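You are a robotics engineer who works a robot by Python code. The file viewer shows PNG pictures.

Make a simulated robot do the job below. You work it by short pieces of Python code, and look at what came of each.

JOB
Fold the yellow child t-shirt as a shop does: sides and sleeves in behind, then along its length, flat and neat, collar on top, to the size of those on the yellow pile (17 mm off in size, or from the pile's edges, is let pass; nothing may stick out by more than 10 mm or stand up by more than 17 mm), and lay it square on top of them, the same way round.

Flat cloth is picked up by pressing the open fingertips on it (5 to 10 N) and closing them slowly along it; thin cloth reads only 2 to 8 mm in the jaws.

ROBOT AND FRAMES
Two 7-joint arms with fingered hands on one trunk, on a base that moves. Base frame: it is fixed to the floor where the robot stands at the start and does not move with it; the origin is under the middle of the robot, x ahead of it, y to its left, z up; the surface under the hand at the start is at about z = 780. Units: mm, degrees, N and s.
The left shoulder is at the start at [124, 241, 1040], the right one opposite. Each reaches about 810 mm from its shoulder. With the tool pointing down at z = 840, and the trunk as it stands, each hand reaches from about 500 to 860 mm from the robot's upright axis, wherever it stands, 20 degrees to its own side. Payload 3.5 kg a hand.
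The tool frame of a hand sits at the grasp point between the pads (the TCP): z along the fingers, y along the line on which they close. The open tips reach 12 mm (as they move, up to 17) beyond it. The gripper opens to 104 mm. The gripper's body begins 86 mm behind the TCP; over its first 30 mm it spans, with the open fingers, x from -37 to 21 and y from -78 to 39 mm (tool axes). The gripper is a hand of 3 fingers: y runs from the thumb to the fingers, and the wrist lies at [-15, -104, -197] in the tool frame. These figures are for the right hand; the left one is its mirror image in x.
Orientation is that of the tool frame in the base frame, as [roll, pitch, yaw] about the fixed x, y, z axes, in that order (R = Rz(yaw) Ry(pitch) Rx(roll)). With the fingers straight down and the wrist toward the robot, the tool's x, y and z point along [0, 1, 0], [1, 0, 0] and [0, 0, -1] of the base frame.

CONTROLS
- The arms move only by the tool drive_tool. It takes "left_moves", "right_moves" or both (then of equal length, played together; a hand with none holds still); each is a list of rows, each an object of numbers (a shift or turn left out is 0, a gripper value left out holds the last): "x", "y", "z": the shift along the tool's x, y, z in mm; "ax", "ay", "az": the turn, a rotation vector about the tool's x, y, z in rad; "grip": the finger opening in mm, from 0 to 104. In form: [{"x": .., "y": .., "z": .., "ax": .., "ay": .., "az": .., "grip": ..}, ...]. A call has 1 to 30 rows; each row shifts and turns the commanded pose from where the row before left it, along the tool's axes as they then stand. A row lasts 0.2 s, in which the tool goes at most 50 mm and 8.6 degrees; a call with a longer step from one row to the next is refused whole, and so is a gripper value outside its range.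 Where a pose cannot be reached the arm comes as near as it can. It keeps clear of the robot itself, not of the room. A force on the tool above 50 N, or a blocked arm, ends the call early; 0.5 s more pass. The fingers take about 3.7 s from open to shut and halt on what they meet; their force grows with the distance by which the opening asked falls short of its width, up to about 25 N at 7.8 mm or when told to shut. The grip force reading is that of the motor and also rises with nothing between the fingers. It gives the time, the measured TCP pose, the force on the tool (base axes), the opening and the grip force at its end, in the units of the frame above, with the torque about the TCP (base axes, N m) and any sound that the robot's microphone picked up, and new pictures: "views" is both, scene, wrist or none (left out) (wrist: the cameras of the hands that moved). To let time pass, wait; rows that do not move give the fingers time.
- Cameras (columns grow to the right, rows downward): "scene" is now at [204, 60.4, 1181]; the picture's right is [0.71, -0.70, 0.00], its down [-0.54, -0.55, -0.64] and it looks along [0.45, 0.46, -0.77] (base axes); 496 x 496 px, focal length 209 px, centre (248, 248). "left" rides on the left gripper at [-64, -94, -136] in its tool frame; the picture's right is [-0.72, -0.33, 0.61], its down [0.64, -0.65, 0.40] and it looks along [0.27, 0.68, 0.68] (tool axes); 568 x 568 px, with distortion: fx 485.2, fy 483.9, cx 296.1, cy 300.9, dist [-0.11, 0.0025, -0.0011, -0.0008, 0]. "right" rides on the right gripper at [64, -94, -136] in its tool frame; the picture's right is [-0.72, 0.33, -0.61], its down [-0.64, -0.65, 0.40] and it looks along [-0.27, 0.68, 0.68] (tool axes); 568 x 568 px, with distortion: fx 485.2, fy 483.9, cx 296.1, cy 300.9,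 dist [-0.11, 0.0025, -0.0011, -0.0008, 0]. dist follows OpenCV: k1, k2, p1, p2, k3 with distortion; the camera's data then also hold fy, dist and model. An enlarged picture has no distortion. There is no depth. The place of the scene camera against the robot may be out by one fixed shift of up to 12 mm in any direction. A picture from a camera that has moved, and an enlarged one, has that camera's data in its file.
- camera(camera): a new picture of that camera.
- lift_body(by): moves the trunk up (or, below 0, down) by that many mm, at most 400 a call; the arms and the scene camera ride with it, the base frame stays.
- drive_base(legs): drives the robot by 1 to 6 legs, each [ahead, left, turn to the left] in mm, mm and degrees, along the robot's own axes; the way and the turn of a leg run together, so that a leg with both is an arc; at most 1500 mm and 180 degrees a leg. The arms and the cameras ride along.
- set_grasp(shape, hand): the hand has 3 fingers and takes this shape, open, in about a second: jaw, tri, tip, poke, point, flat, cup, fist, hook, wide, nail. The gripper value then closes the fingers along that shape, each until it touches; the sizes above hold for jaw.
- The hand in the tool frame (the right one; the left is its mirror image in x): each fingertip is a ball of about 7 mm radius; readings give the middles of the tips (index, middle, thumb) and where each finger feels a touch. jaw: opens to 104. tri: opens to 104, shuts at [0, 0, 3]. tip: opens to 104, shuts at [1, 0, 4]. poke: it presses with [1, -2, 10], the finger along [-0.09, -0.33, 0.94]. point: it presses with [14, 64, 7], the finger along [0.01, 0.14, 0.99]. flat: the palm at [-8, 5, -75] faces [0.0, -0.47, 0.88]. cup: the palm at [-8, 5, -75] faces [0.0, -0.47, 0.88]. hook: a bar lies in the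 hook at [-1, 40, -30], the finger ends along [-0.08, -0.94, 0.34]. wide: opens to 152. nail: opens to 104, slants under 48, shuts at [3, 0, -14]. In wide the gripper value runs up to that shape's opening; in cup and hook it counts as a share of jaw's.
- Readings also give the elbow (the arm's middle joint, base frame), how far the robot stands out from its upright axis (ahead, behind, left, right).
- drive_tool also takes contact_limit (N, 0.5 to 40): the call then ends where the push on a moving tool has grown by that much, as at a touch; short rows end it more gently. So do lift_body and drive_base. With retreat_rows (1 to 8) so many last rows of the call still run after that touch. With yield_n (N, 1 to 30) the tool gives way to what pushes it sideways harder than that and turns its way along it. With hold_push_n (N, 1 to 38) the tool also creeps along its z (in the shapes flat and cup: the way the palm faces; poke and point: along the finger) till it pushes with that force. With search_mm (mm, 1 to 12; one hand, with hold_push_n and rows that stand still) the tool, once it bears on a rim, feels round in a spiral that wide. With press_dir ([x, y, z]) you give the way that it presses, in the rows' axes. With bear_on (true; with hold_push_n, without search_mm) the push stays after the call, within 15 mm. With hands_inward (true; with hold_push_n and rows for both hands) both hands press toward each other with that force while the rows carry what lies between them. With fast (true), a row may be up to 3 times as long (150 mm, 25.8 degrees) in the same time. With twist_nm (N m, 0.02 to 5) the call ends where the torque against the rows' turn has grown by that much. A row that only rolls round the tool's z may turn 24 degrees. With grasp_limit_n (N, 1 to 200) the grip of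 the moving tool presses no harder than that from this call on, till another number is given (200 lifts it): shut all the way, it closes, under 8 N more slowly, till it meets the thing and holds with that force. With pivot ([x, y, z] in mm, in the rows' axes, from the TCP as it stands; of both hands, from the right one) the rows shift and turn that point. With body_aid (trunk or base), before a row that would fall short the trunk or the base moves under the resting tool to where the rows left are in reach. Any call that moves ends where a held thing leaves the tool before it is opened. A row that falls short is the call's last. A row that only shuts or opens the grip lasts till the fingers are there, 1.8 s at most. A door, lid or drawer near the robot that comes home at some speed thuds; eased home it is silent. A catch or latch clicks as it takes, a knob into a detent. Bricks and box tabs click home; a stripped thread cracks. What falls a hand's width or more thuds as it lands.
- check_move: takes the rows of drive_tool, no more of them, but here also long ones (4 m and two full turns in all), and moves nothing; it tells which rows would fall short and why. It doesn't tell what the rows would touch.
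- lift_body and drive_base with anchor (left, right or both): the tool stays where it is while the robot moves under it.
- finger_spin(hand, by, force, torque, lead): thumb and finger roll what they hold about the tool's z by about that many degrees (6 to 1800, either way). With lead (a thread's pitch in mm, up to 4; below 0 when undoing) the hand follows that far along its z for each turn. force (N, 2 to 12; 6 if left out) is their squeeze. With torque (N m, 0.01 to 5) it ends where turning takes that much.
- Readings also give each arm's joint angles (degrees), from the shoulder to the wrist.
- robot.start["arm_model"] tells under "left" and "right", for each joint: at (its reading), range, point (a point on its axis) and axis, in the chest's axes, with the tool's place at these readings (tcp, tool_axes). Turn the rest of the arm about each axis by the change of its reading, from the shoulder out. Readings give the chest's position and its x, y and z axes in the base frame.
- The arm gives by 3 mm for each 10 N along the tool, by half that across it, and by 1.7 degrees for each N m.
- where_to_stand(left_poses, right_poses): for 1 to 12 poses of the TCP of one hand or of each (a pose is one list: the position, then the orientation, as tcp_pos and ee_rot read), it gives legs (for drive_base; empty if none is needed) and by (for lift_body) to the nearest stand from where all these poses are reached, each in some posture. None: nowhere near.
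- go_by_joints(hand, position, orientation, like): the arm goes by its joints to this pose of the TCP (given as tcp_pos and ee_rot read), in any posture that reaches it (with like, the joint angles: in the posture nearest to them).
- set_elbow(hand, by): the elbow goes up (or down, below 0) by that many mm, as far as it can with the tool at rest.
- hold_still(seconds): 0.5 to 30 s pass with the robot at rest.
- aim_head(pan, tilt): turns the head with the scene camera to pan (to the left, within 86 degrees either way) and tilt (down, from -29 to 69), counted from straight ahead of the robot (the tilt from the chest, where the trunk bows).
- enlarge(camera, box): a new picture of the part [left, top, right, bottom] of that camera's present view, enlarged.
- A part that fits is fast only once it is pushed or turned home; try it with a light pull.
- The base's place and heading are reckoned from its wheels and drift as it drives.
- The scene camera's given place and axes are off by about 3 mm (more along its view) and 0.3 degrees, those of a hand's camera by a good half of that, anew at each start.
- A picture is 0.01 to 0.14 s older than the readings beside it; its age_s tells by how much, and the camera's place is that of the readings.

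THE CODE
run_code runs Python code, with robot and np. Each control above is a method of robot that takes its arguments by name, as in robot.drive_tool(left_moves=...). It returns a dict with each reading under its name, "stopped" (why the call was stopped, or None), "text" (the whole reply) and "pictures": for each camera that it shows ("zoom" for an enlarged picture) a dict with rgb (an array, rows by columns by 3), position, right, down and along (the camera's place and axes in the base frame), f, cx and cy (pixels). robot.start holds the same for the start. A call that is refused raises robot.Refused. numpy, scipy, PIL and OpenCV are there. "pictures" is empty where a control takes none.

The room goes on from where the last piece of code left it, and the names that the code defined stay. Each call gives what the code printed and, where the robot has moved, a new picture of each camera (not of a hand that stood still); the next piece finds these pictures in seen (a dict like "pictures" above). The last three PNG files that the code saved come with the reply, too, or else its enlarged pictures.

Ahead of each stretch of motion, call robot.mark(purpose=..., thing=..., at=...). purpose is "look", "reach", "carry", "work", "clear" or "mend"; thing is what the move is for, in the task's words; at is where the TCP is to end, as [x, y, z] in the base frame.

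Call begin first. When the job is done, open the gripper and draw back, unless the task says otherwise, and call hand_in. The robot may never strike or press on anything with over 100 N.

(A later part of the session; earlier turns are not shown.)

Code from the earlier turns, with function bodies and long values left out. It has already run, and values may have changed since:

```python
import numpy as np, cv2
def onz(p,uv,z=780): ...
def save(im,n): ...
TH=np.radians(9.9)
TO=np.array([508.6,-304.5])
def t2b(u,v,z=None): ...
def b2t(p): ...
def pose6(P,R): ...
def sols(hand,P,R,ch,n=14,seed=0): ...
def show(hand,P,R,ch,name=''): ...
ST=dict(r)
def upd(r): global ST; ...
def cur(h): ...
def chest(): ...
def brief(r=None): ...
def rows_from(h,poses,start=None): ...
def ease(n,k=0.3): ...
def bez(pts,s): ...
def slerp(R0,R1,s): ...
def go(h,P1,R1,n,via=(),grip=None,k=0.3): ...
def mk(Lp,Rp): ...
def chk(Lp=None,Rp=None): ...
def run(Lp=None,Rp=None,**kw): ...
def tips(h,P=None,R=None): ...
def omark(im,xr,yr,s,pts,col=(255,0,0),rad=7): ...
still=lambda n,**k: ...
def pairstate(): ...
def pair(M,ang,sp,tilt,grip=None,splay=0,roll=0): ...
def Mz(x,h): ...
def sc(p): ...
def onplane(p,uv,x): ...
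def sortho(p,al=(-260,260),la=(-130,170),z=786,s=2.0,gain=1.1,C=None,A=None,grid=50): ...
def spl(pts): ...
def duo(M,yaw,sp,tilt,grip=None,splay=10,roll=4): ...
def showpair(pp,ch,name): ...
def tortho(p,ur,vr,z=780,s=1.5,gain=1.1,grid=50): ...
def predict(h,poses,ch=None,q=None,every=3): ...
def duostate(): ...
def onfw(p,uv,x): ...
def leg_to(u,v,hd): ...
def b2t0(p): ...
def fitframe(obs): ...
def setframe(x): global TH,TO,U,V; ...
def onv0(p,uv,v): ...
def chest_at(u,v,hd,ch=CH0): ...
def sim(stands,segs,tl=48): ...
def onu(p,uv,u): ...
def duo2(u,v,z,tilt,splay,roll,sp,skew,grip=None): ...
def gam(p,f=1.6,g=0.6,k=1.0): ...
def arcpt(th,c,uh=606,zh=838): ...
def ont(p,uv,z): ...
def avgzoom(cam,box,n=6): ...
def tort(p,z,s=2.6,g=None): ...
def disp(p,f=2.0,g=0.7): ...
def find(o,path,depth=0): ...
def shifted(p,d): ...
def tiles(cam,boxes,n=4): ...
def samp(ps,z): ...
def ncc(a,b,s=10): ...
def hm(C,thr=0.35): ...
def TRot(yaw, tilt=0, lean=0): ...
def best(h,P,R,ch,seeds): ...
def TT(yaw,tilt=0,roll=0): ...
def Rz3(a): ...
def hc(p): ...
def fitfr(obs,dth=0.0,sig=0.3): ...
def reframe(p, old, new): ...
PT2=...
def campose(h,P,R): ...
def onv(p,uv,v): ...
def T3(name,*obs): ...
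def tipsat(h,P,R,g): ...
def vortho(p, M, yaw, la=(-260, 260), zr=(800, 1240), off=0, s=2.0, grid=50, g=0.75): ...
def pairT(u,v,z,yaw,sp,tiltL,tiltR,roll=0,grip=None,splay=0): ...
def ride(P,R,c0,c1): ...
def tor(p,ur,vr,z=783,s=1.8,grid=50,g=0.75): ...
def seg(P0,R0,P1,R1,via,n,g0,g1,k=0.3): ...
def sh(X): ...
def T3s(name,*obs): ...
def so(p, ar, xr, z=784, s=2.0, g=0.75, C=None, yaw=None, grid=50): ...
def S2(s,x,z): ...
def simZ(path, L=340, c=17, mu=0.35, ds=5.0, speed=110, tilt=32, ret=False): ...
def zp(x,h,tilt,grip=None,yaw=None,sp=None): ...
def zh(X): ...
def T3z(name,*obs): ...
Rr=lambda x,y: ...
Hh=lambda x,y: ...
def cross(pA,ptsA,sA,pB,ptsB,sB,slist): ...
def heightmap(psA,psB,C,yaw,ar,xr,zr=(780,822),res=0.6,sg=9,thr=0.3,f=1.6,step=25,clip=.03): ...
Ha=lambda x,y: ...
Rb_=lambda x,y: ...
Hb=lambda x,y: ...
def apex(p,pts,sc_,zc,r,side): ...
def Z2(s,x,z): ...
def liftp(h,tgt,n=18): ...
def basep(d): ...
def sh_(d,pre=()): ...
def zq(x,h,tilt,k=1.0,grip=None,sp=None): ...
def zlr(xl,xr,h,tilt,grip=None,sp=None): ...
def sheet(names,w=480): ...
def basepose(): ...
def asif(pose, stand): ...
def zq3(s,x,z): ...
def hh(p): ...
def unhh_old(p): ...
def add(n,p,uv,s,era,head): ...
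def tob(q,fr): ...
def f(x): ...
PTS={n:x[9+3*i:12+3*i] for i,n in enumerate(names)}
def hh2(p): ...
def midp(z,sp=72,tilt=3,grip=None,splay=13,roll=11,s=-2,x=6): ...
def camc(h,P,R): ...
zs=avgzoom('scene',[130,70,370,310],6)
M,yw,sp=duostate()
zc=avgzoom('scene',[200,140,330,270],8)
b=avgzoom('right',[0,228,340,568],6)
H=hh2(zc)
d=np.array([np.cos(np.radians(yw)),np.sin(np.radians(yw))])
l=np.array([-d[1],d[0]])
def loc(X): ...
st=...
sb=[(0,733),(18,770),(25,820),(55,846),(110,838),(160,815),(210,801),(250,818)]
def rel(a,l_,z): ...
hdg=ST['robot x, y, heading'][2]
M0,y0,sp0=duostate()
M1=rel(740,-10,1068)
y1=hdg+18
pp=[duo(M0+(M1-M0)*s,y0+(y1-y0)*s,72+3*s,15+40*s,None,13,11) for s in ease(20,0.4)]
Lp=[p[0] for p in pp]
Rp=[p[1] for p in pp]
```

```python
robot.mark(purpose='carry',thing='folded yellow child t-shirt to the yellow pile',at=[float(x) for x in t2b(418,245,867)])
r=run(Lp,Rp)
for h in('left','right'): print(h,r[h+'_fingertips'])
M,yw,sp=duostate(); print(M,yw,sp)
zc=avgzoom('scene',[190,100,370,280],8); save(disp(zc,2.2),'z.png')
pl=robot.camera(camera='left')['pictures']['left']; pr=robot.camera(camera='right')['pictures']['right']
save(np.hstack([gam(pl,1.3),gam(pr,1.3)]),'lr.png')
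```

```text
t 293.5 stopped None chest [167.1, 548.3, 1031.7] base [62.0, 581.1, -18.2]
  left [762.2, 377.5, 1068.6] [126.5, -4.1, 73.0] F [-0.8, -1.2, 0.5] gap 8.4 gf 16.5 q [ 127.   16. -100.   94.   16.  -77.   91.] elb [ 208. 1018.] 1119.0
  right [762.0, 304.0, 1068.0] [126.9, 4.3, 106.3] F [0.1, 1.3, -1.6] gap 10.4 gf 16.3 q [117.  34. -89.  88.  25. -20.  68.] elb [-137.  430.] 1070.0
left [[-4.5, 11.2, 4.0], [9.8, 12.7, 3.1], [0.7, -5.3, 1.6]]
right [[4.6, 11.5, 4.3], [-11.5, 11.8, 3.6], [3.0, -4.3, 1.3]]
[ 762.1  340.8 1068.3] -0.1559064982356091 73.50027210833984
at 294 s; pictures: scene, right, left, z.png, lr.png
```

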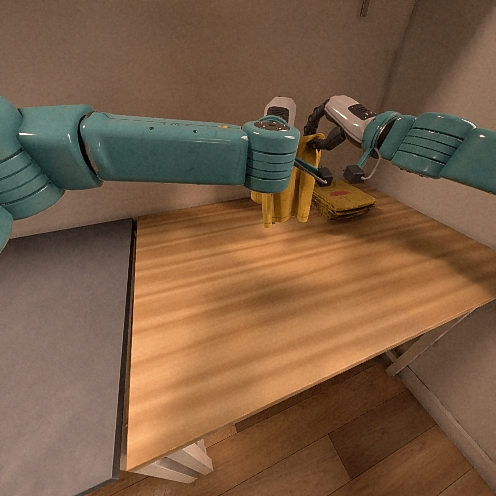

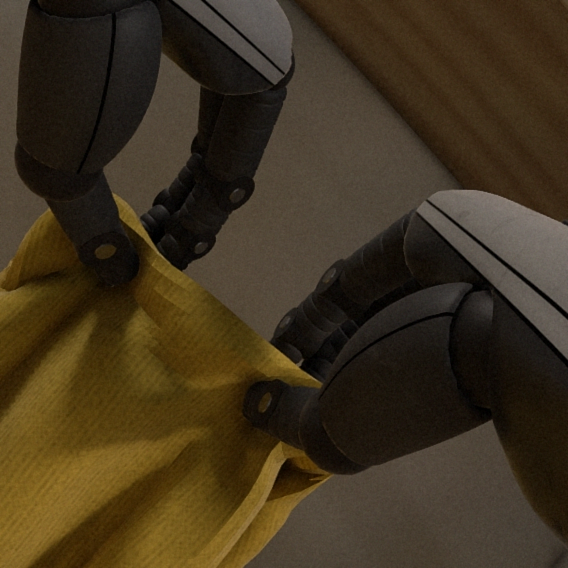

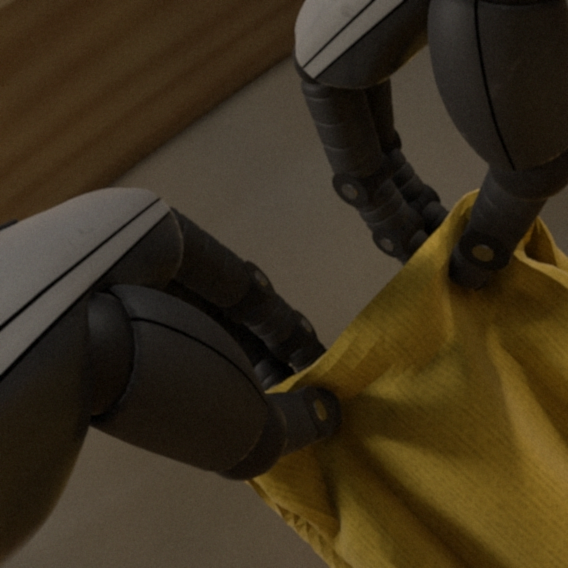

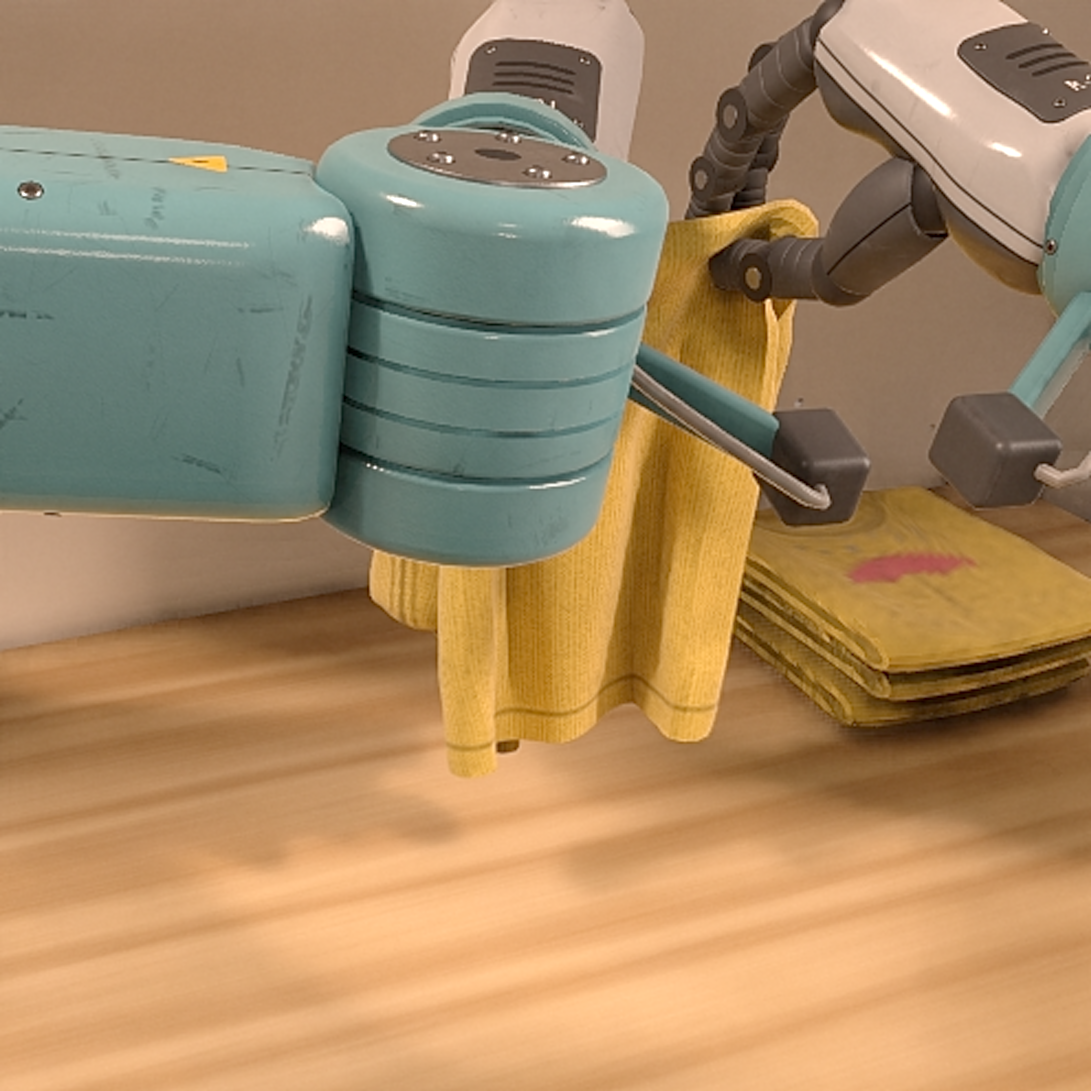

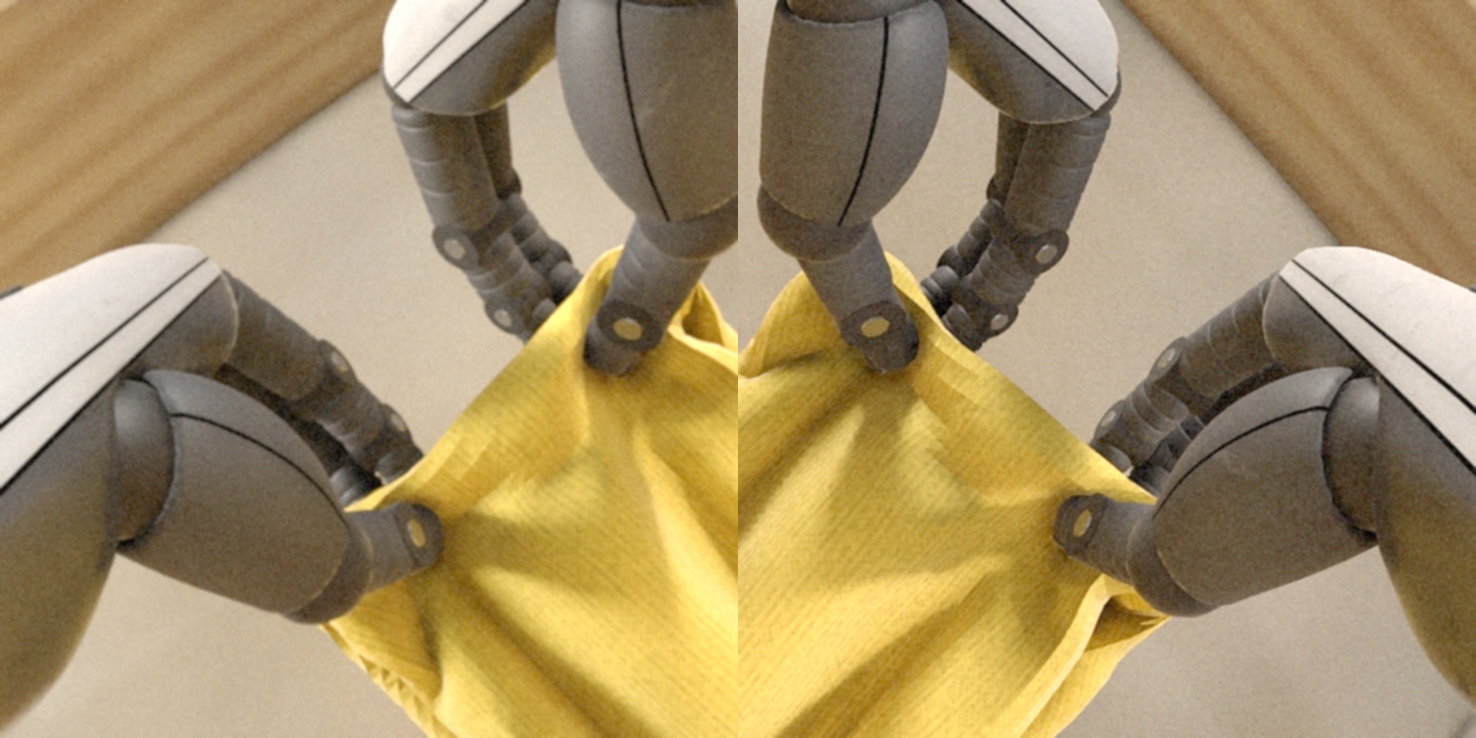

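```python
leg=leg_to(-217,602,-17); print(leg)
FR_old=(TO.copy(),TH); Hprev=hh2(zc); Mprev=M.copy(); ywprev=yw
r=upd(robot.drive_base(legs=[leg])); brief(r); print(basepose())
zc=avgzoom('scene',[190,110,400,320],8); save(disp(zc,2.2),'z.png')
```

```text
[209.3136923837473, -296.0236887065252, 11.539505195835163]
t 296.8 stopped None chest [317.6, 239.3, 1031.8] base [208.4, 250.4, -7.5]
  left [934.1, 184.8, 1069.1] [126.5, -4.1, 84.1] F [-0.5, -1.7, 0.5] gap 8.4 gf 16.0 q [127.  16. -99.  94.  16. -77.  91.] elb [272. 762.] 1119.0
  right [948.1, 112.9, 1068.8] [126.8, 4.3, 117.3] F [-0.4, 1.0, -1.3] gap 10.4 gf 15.7 q [117.  34. -89.  88.  25. -20.  68.] elb [ 45. 120.] 1069.0
[-210.6  603.8  -17.8]
at 298 s; pictures: scene, right, left, z.png
```

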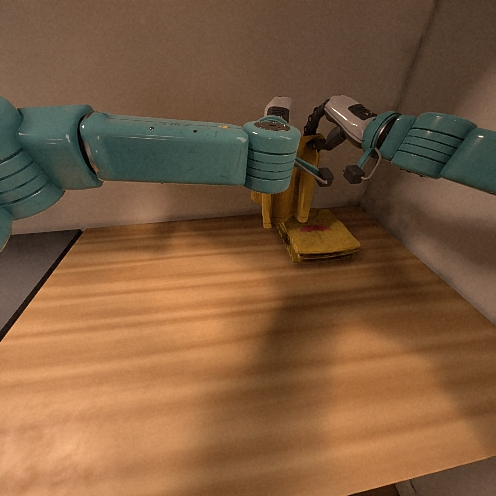

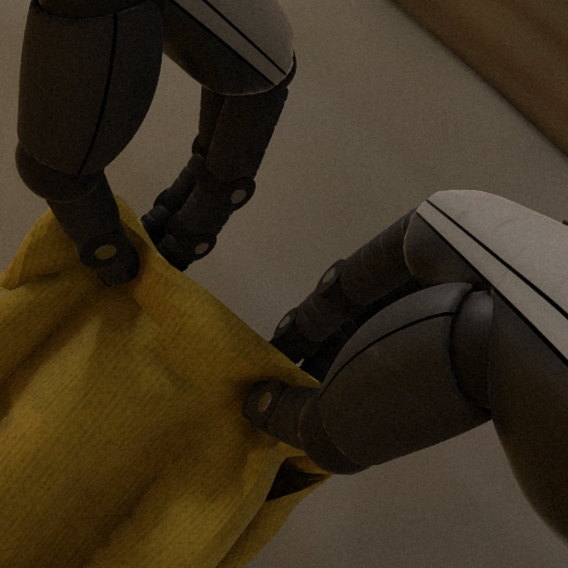

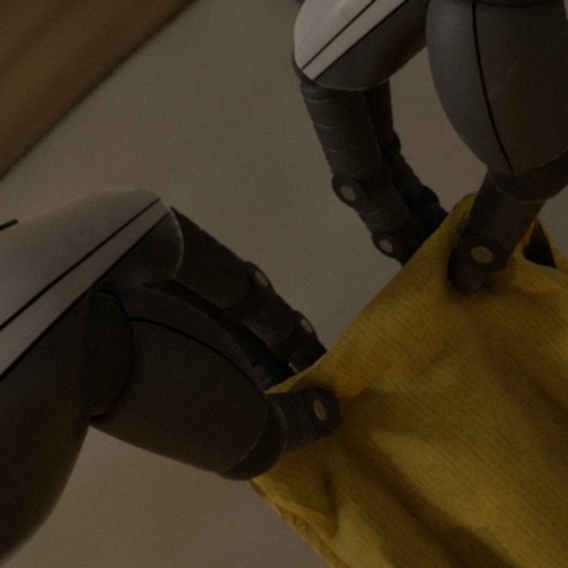

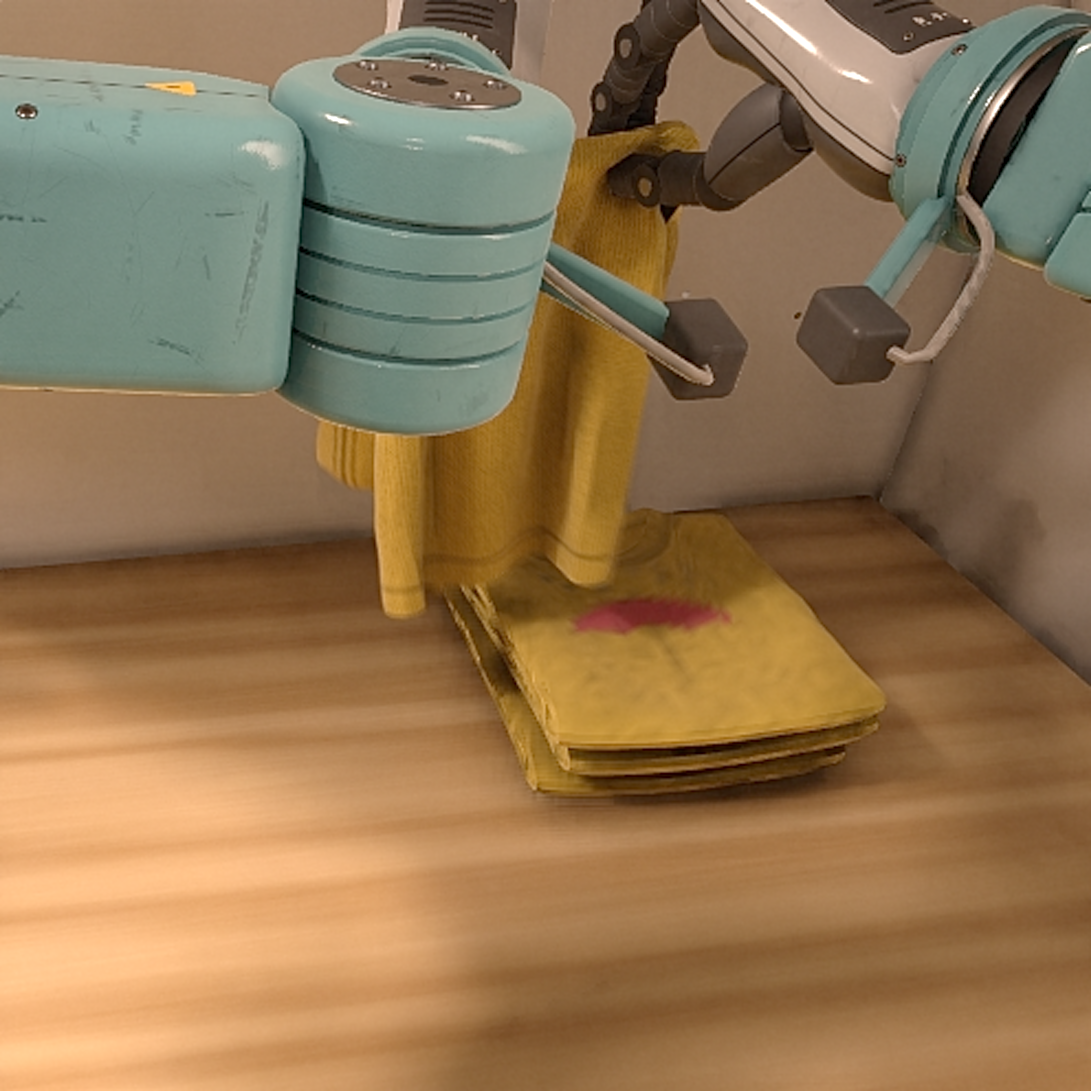

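```python
zc=avgzoom('scene',[245,170,375,280],8); save(disp(zc,2.4),'z.png')
full=avgzoom('scene',[0,0,496,496],4); save(disp(full,2.2),'s.png')
```

```text
at 300 s; pictures: z.png, s.png
```

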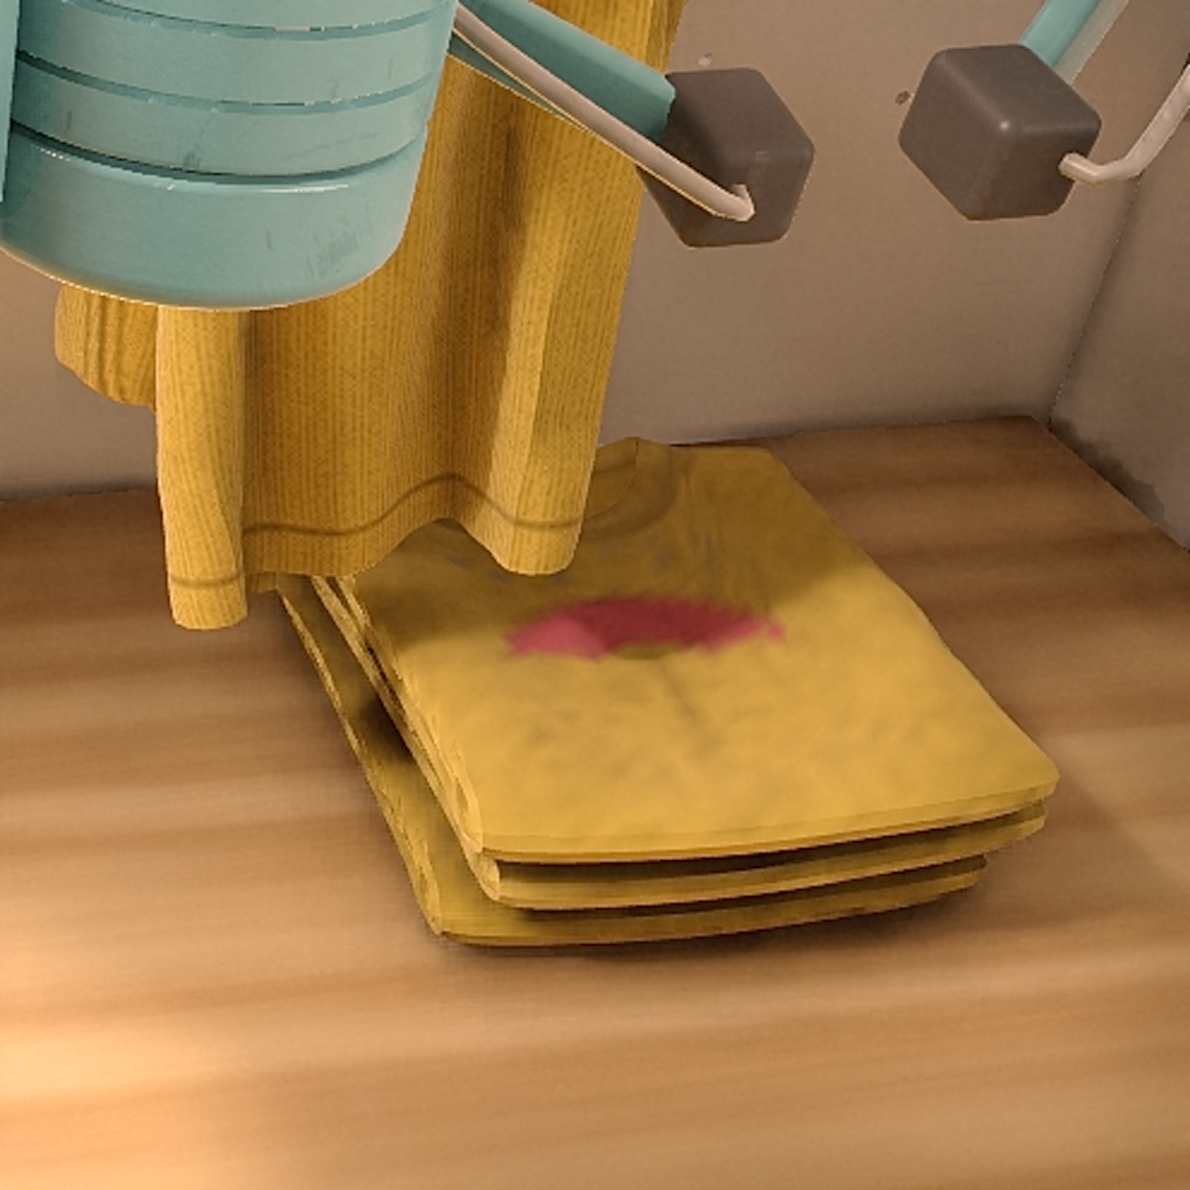

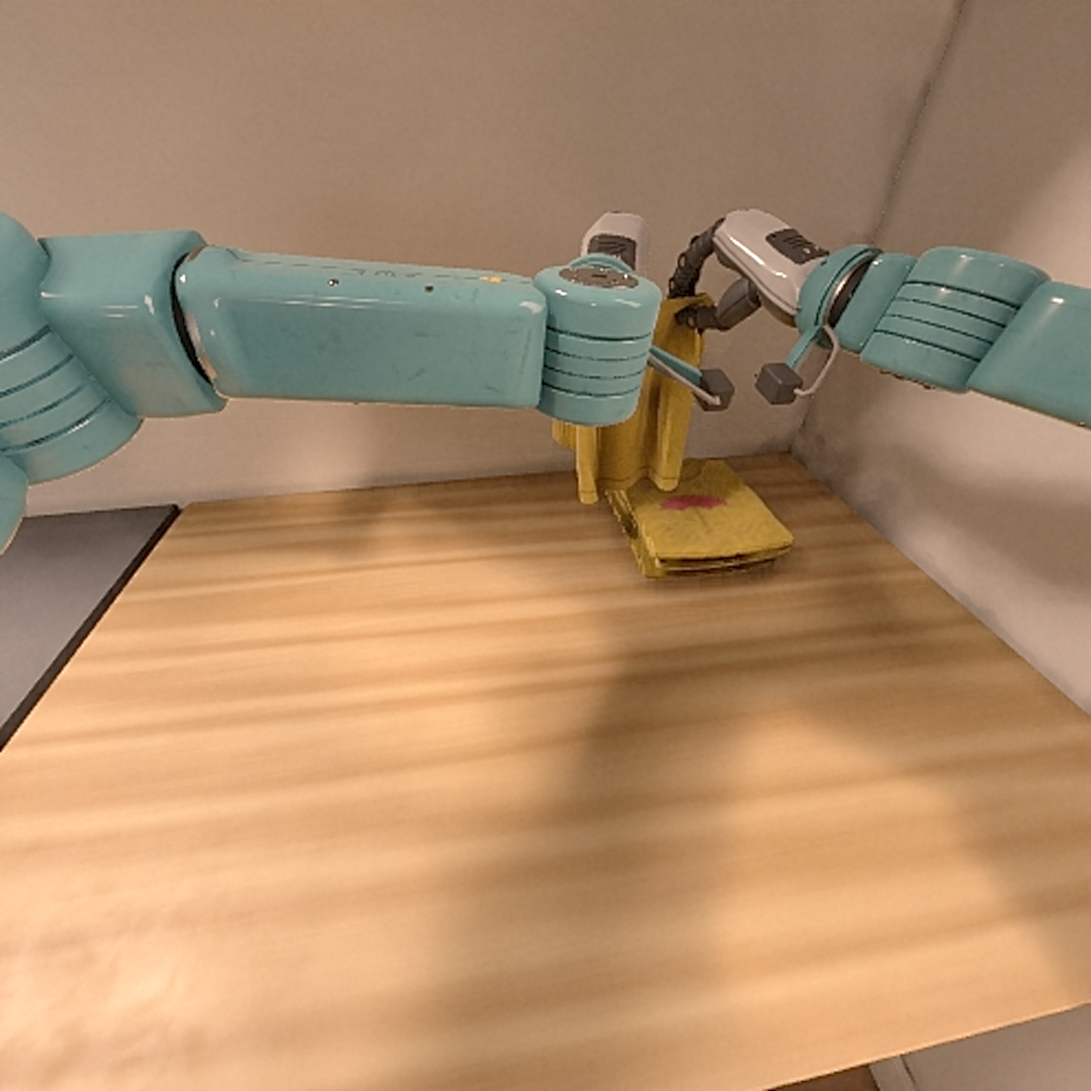

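```python
H=hh2(zc); Hf=hh2(full)
for n,uv in(('backL',(188,503)),('backR',(788,452)),('right',(1091,716)),('left',(0,752)),('front1',(765,1090)),('front2',(1091,1002))): print(n,ont(Hf,np.array(uv)/2.2,780).round(1))
obs=[(H,np.array(uv)/2.4,q) for uv,q in(((483,849),PTS['topNL']),((1059,780),PTS['topNR']),((440,935),PTS['botNL']),((498,895),PTS['midNL']),((770,450),PT2['FR']))]
e1=ont(Hf,np.array((188,503))/2.2,780); e2=ont(Hf,np.array((788,452))/2.2,780); dth=-np.degrees(np.arctan2((e1-e2)[0],(e1-e2)[1])); print('dth from back edge',dth)
x=fitfr(obs,dth=dth,sig=0.3); setframe(x); print(basepose())
for n,uv in(('backL',(188,503)),('backR',(788,452)),('right',(1091,716)),('left',(0,752)),('front1',(765,1090)),('front2',(1091,1002))): print(n,ont(Hf,np.array(uv)/2.2,780).round(1))
M,yw,sp=duostate(); print('TCP mid',b2t(M).round(1),M[2],yw-np.degrees(TH))
d=np.array([np.cos(np.radians(yw)),np.sin(np.radians(yw))]); l=np.array([-d[1],d[0]])
st=[(168,578),(200,586),(240,576),(245,527),(290,528),(335,533),(380,517),(415,487),(452,476),(490,497),(515,521),(550,526),(582,518)]
for z in(870,880,890): print(z,[loc(onz(H,np.array(uv)/2.4,z))[:2].round().tolist() for uv in st])
print('cam',loc(H['position']).round())
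for uv in[(55,355),(85,385),(120,404),(155,406)]: print(uv,[loc(onz(H,np.array(uv)/2.4,z)).round().tolist() for z in(890,905,920)])
```

```text
backL [684.  992.7 780. ]
backR [686.3   0.1 780. ]
right [169.3   2.  780. ]
left [295.6 994.2 780. ]
front1 [  6.9 426.3 780. ]
front2 [  6.9 206.2 780. ]
dth from back edge 0.1350586702970107
fit [ 525.8 -313.3] 10.34 res 1.5
[-211.1  611.5  -17.8]
backL [ 683.5 1000.4  780. ]
backR [685.9   7.8 780. ]
right [168.9   9.7 780. ]
left [ 295.1 1001.9  780. ]
front1 [  6.5 434.  780. ]
front2 [  6.5 213.9 780. ]
TCP mid [491.5 380.1] 1068.9499999999998 0.6829724571731077
870 [[59.0, -2.0], [51.0, -7.0], [38.0, -4.0], [29.0, 22.0], [16.0, 19.0], [3.0, 14.0], [-13.0, 20.0], [-30.0, 36.0], [-44.0, 40.0], [-51.0, 26.0], [-54.0, 11.0], [-63.0, 7.0], [-75.0, 9.0]]
880 [[63.0, -16.0], [55.0, -22.0], [42.0, -19.0], [34.0, 6.0], [21.0, 4.0], [9.0, -1.0], [-7.0, 5.0], [-23.0, 20.0], [-37.0, 24.0], [-44.0, 10.0], [-46.0, -4.0], [-55.0, -8.0], [-67.0, -6.0]]
890 [[67.0, -31.0], [59.0, -36.0], [47.0, -34.0], [39.0, -9.0], [26.0, -12.0], [15.0, -17.0], [-1.0, -10.0], [-16.0, 4.0], [-29.0, 8.0], [-36.0, -5.0], [-39.0, -19.0], [-48.0, -23.0], [-58.0, -21.0]]
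cam [ 183. -463. 1183.]
(55, 355) [[73.0, 105.0, 890.0], [79.0, 75.0, 905.0], [84.0, 46.0, 920.0]]
(85, 385) [[68.0, 83.0, 890.0], [73.0, 55.0, 905.0], [79.0, 27.0, 920.0]]
(120, 404) [[59.0, 68.0, 890.0], [65.0, 41.0, 905.0], [72.0, 14.0, 920.0]]
(155, 406) [[49.0, 65.0, 890.0], [55.0, 38.0, 905.0], [62.0, 11.0, 920.0]]
at 300 s; pictures: none, as the robot has not moved
```

```python
SPL=74.0
def lp(u,v,z,tilt,grip=None,sp=None,yaw=1.2,splay=13,roll=10): return duo(t2b(u,v,z),yaw+np.degrees(TH),sp or SPL,tilt,grip,splay,roll)
M,yw,sp=duostate(); m=b2t(M)
P0=np.r_[m,M[2],55]; P1=np.array([616,286,1066,57.])
pp=[lp(*(P0+(P1-P0)*s),yaw=0.7+0.5*s,roll=11-s) for s in ease(14,0.5)]
Lp=[p[0] for p in pp]; Rp=[p[1] for p in pp]
chk(Lp,Rp); ql=predict('left',Lp,every=7); qr=predict('right',Rp,every=7)
land=[(612,286,1047,57),(590,285,1040,56),(555,284,1026,54),(528,283,1009,52),(508,282,993,50),(478,280.5,965,50),(448,279,927,50),(427,278,890,51),(418,277.5,867,52)]
ll=[lp(*q) for q in land]
predict('left',[p[0] for p in ll],q=ql,every=1); predict('right',[p[1] for p in ll],q=qr,every=1)
print(np.linalg.norm(camc('left',*ll[0][0][:2])-camc('right',*ll[0][1][:2])))
```

```text
left_moves max step 17.2 mm 0.6 deg
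right_moves max step 17.2 mm 0.3 deg
left hand would fall short: row 13 (row 13: the arm is stretched; short by 6.0 mm and 0.0 degrees; the last pose is in reach with the trunk moved by -50.0 mm; with body_aid the robot looks for a place from which the rows are in reach)
right hand would fall short: row 12, 13 (row 12: the arm is stretched; short by 8.0 mm and 0.0 degrees; the last pose is in reach with the trunk moved by -50.0 mm; with body_aid the robot looks for a place from which the rows are in reach)
left fingertips at the last pose, as now bent (base frame): [[1082.0, 108.0, 1072.0], [1083.0, 123.0, 1075.0], [1071.0, 116.0, 1061.0]]
right fingertips at the last pose, as now bent (base frame): [[1095.0, 52.0, 1073.0], [1101.0, 37.0, 1075.0], [1085.0, 43.0, 1061.0]]
  left 6 [ 123.    4. -100.   67.   16.  -64.   88.] err 0 elb [262. 707.] 1102
  left 13 [115. -21. -91.  12.   9. -36.  78.] err 12 elb [201. 595.] 1060
  right 6 [ 121.   26. -101.   62.   31.   -1.   67.] err 0 elb [ 73. 162.] 1086
  right 13 [ 117.    4. -119.   11.   28.   27.   88.] err 18 elb [129. 260.] 1060
  left 0 [113. -21. -91.  13.   6. -37.  81.] err 7 elb [202. 595.] 1051
  left 1 [113. -14. -91.  31.   6. -48.  81.] err 0 elb [226. 623.] 1053
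  left 2 [113.  -8. -90.  49.   7. -60.  82.] err 0 elb [243. 649.] 1051
  left 3 [112.  -6. -90.  58.   7. -67.  83.] err 0 elb [249. 658.] 1046
  left 4 [111.  -5. -90.  63.   8. -71.  84.] err 0 elb [252. 662.] 1041
  left 5 [108.  -5. -92.  70.   5. -78.  88.] err 0 elb [253. 664.] 1027
  left 6 [105.  -5. -95.  75.   2. -83.  91.] err 0 elb [251. 661.] 1007
  left 7 [101.  -6. -98.  77.  -2. -87.  95.] err 0 elb [246. 657.] 986
  left 8 [  98.   -7. -101.   76.   -5.  -88.   97.] err 0 elb [242. 653.] 972
  right 0 [ 115.    4. -117.   11.   29.   28.   85.] err 11 elb [129. 259.] 1051
  right 1 [ 118.   15. -111.   34.   29.   18.   76.] err 0 elb [105. 205.] 1069
  right 2 [ 119.   27. -105.   56.   28.    8.   71.] err 0 elb [ 70. 154.] 1071
  right 3 [ 118.   34. -103.   67.   27.    3.   70.] err 0 elb [ 47. 128.] 1067
  right 4 [ 118.   38. -103.   74.   27.   -0.   70.] err 0 elb [ 31. 114.] 1064
  right 5 [110.  45. -95.  84.  21.  -5.  67.] err 0 elb [ 6. 93.] 1032
  right 6 [ 99.  50. -85.  92.  14.  -8.  67.] err 0 elb [-20.  79.] 993
  right 7 [ 85.  52. -74.  96.   7.  -8.  66.] err 0 elb [-42.  77.] 951
  right 8 [ 75.  52. -66.  96.   2.  -7.  65.] err 0 elb [-53.  81.] 924
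39.84545812128386
at 300 s; pictures: scene
```

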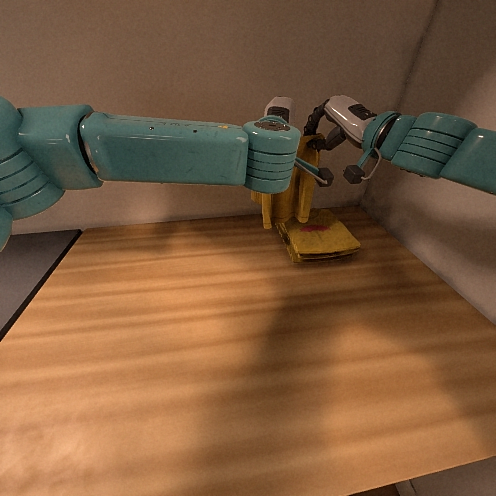

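```python
print(basepose(),ST['stands out'],ST['trunk travel left (down, up)'])
def maxu(stand,z=1050,v=286,tilt=58,**k):
    lo,hi=570,650
    for _ in range(5):
        u=(lo+hi)/2; tg=[lp(u-40,v+30,z,tilt,**k),lp(u,v,z,tilt,**k)]
        t=robot.check_move(**mk([asif(a[0],stand) for a in tg],[asif(a[1],stand) for a in tg]))['text']
        if t.startswith('every'): lo=u
        else: hi=u; last=t[:5]
    return lo,last
for stand in[tuple(basepose()),(-208,585,-17.8),(-208,585,-15),(-208,560,-15),(-208,560,-12),(-208,530,-12),(-208,530,-9),(-208,500,-8)]:
    print(np.round(stand,1),maxu(stand))
```

```text
[-211.1  611.5  -17.8] [780.0, 240.0, 360.0, 450.0] [-126.0, 628.0]
[-211.1  611.5  -17.8] (605.0, 'right')
[-208.   585.   -17.8] (615.0, 'right')
[-208  585  -15] (617.5, 'left ')
[-208  560  -15] (632.5, 'right')
[-208  560  -12] (620.0, 'left ')
[-208  530  -12] (645.0, 'left ')
[-208  530   -9] (627.5, 'left ')
[-208  500   -8] (642.5, 'left ')
at 300 s; pictures: scene
```

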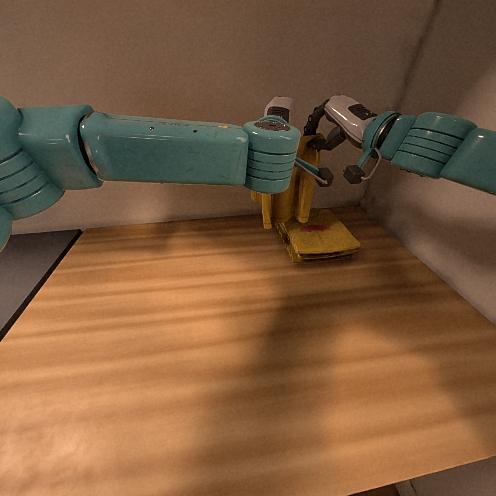

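```python
stand=(-209,570,-15)
tg=lp(598,296,1068,57,roll=10.5); L1,R1=asif(tg[0],stand),asif(tg[1],stand)
Lp=go('left',L1[0],L1[1],11,k=0.5); Rp=go('right',R1[0],R1[1],11,k=0.5)
chk(Lp,Rp); ql=predict('left',Lp,every=11); qr=predict('right',Rp,every=11)
print(b2t((L1[0]+R1[0])/2))
c1=chest(); x,y,h=ST['robot x, y, heading']
def chest_for(stand):
    R=Rz3(stand[2]+np.degrees(TH)-h); return (R@(c1[0]-[x,y,0])+t2b(stand[0],stand[1],0),R@c1[1])
land=[(620,286,1056,58),(614,286,1045,57),(590,285,1039,56),(555,284,1026,54),(528,283,1009,52),(508,282,993,50),(478,280.5,965,50),(448,279,927,50),(427,278,890,51),(418,277.5,867,52)]
ll=[lp(*q,roll=10.5) for q in land]
q=predict('right',[p[1] for p in ll[:5]],ch=chest_for(stand),q=qr,every=1)
for st2 in[(-240,640,-19.5),(-255,630,-17)]:
    print(st2); predict('right',[p[1] for p in ll[3:]],ch=chest_for(st2),q=q,every=1); predict('left',[p[0] for p in ll[3:5]],ch=chest_for(st2),q=ql,every=1)
```

```text
left_moves max step 17.3 mm 0.3 deg
right_moves max step 17.0 mm 0.5 deg
every row is in reach
left fingertips at the last pose, as now bent (base frame): [[1048.0, 114.0, 1074.0], [1049.0, 128.0, 1077.0], [1037.0, 122.0, 1063.0]]
right fingertips at the last pose, as now bent (base frame): [[1057.0, 56.0, 1075.0], [1063.0, 42.0, 1077.0], [1047.0, 49.0, 1063.0]]
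  left 10 [ 121.   -6. -101.   46.   15.  -50.   86.] err 0 elb [245. 662.] 1086
  right 10 [ 121.   20. -106.   47.   32.    7.   71.] err 0 elb [ 89. 185.] 1086
[581.4 297.9]
  right 0 [ 118.   12. -110.   29.   31.   17.   75.] err 0 elb [134. 196.] 1069
  right 1 [ 118.   15. -108.   35.   31.   14.   73.] err 0 elb [127. 181.] 1069
  right 2 [ 117.   24. -102.   52.   29.    6.   68.] err 0 elb [105. 141.] 1068
  right 3 [116.  33. -98.  67.  27.  -2.  67.] err 0 elb [ 77. 105.] 1062
  right 4 [115.  38. -96.  77.  26.  -7.  67.] err 0 elb [57. 84.] 1055
(-240, 640, -19.5)
  right 0 [ 114.    7. -110.   12.   16.   32.   90.] err 2 elb [ 86. 266.] 1047
  right 1 [ 117.   22. -107.   43.   16.   17.   85.] err 0 elb [ 45. 195.] 1062
  right 2 [ 117.   28. -107.   54.   16.   12.   85.] err 0 elb [ 26. 172.] 1064
  right 3 [ 113.   36. -100.   67.   13.    6.   80.] err 0 elb [ -2. 141.] 1042
  right 4 [104.  43. -92.  77.  10.   2.  75.] err 0 elb [-29. 121.] 1007
  right 5 [ 92.  46. -81.  81.   6.   1.  70.] err 0 elb [-50. 115.] 965
  right 6 [ 83.  46. -73.  82.   4.   2.  66.] err 0 elb [-61. 117.] 938
  left 0 [113. -21. -93.  18.  11. -43.  81.] err 2 elb [173. 611.] 1048
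  left 1 [113. -13. -93.  38.  10. -56.  84.] err 0 elb [200. 642.] 1048
(-255, 630, -17)
  right 0 [ 114.    8. -110.   12.   16.   31.   90.] err 2 elb [ 84. 263.] 1047
  right 1 [ 117.   24. -107.   43.   16.   16.   85.] err 0 elb [ 45. 191.] 1062
  right 2 [ 118.   29. -107.   54.   15.   12.   85.] err 0 elb [ 26. 168.] 1064
  right 3 [ 112.   38. -100.   67.   13.    5.   80.] err 0 elb [ -2. 137.] 1041
  right 4 [103.  44. -91.  77.   9.   1.  75.] err 0 elb [-29. 116.] 1006
  right 5 [ 91.  47. -79.  82.   5.   0.  70.] err 0 elb [-50. 110.] 964
  right 6 [ 82.  47. -72.  82.   2.   1.  67.] err 0 elb [-60. 112.] 937
  left 0 [112. -21. -90.  18.   7. -40.  81.] err 20 elb [159. 619.] 1046
  left 1 [111. -21. -90.  23.   8. -46.  80.] err 1 elb [159. 619.] 1042
at 300 s; pictures: scene
```

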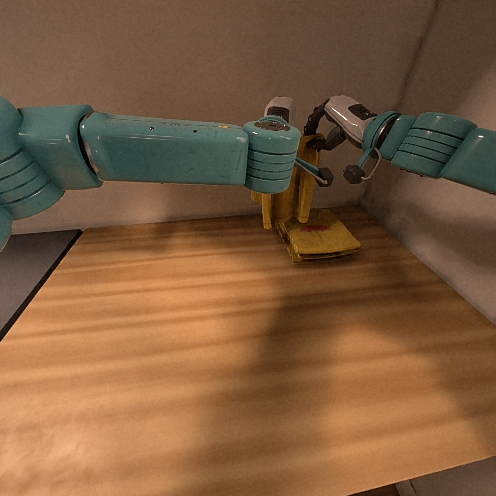

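```python
r=run(Lp,Rp)
leg=leg_to(*stand); print(leg)
r=upd(robot.drive_base(legs=[leg])); brief(r); print(basepose())
robot.hold_still(seconds=0.8)
zc=avgzoom('scene',[235,170,365,290],8); save(disp(zc,2.4),'z.png')
full=avgzoom('scene',[0,0,496,496],4); save(disp(full,2.2),'s.png')
```

```text
t 302.2 stopped None chest [318.5, 238.6, 1030.9] base [208.6, 249.9, -7.5]
  left [1038.9, 119.7, 1068.0] [124.9, -4.9, 82.7] F [-1.1, -1.7, 0.3] gap 8.4 gf 16.2 q [118.  -5. -95.  46.  11. -51.  83.] elb [248. 662.] 1076.0
  right [1050.5, 47.6, 1068.6] [125.0, 5.1, 114.9] F [-0.1, 1.5, -1.6] gap 10.4 gf 16.2 q [ 122.   20. -108.   47.   35.    8.   69.] elb [ 90. 185.] 1089.0
[13.460946362586446, -38.732475858535814, 2.835498056857304]
t 303.5 stopped None chest [328.6, 203.9, 1030.9] base [218.1, 214.8, -4.4]
  left [1054.2, 119.7, 1067.2] [124.9, -4.9, 85.5] F [-0.1, -2.0, 0.3] gap 8.4 gf 15.9 q [118.  -5. -95.  46.  11. -51.  83.] elb [247. 642.] 1076.0
  right [1069.2, 48.0, 1067.7] [125.1, 5.1, 117.7] F [-0.3, 1.2, -1.1] gap 10.4 gf 15.1 q [ 122.   20. -108.   47.   35.    8.   69.] elb [113. 160.] 1089.0
[-207.9  574.7  -14.7]
at 306 s; pictures: scene, right, left, z.png, s.png
```

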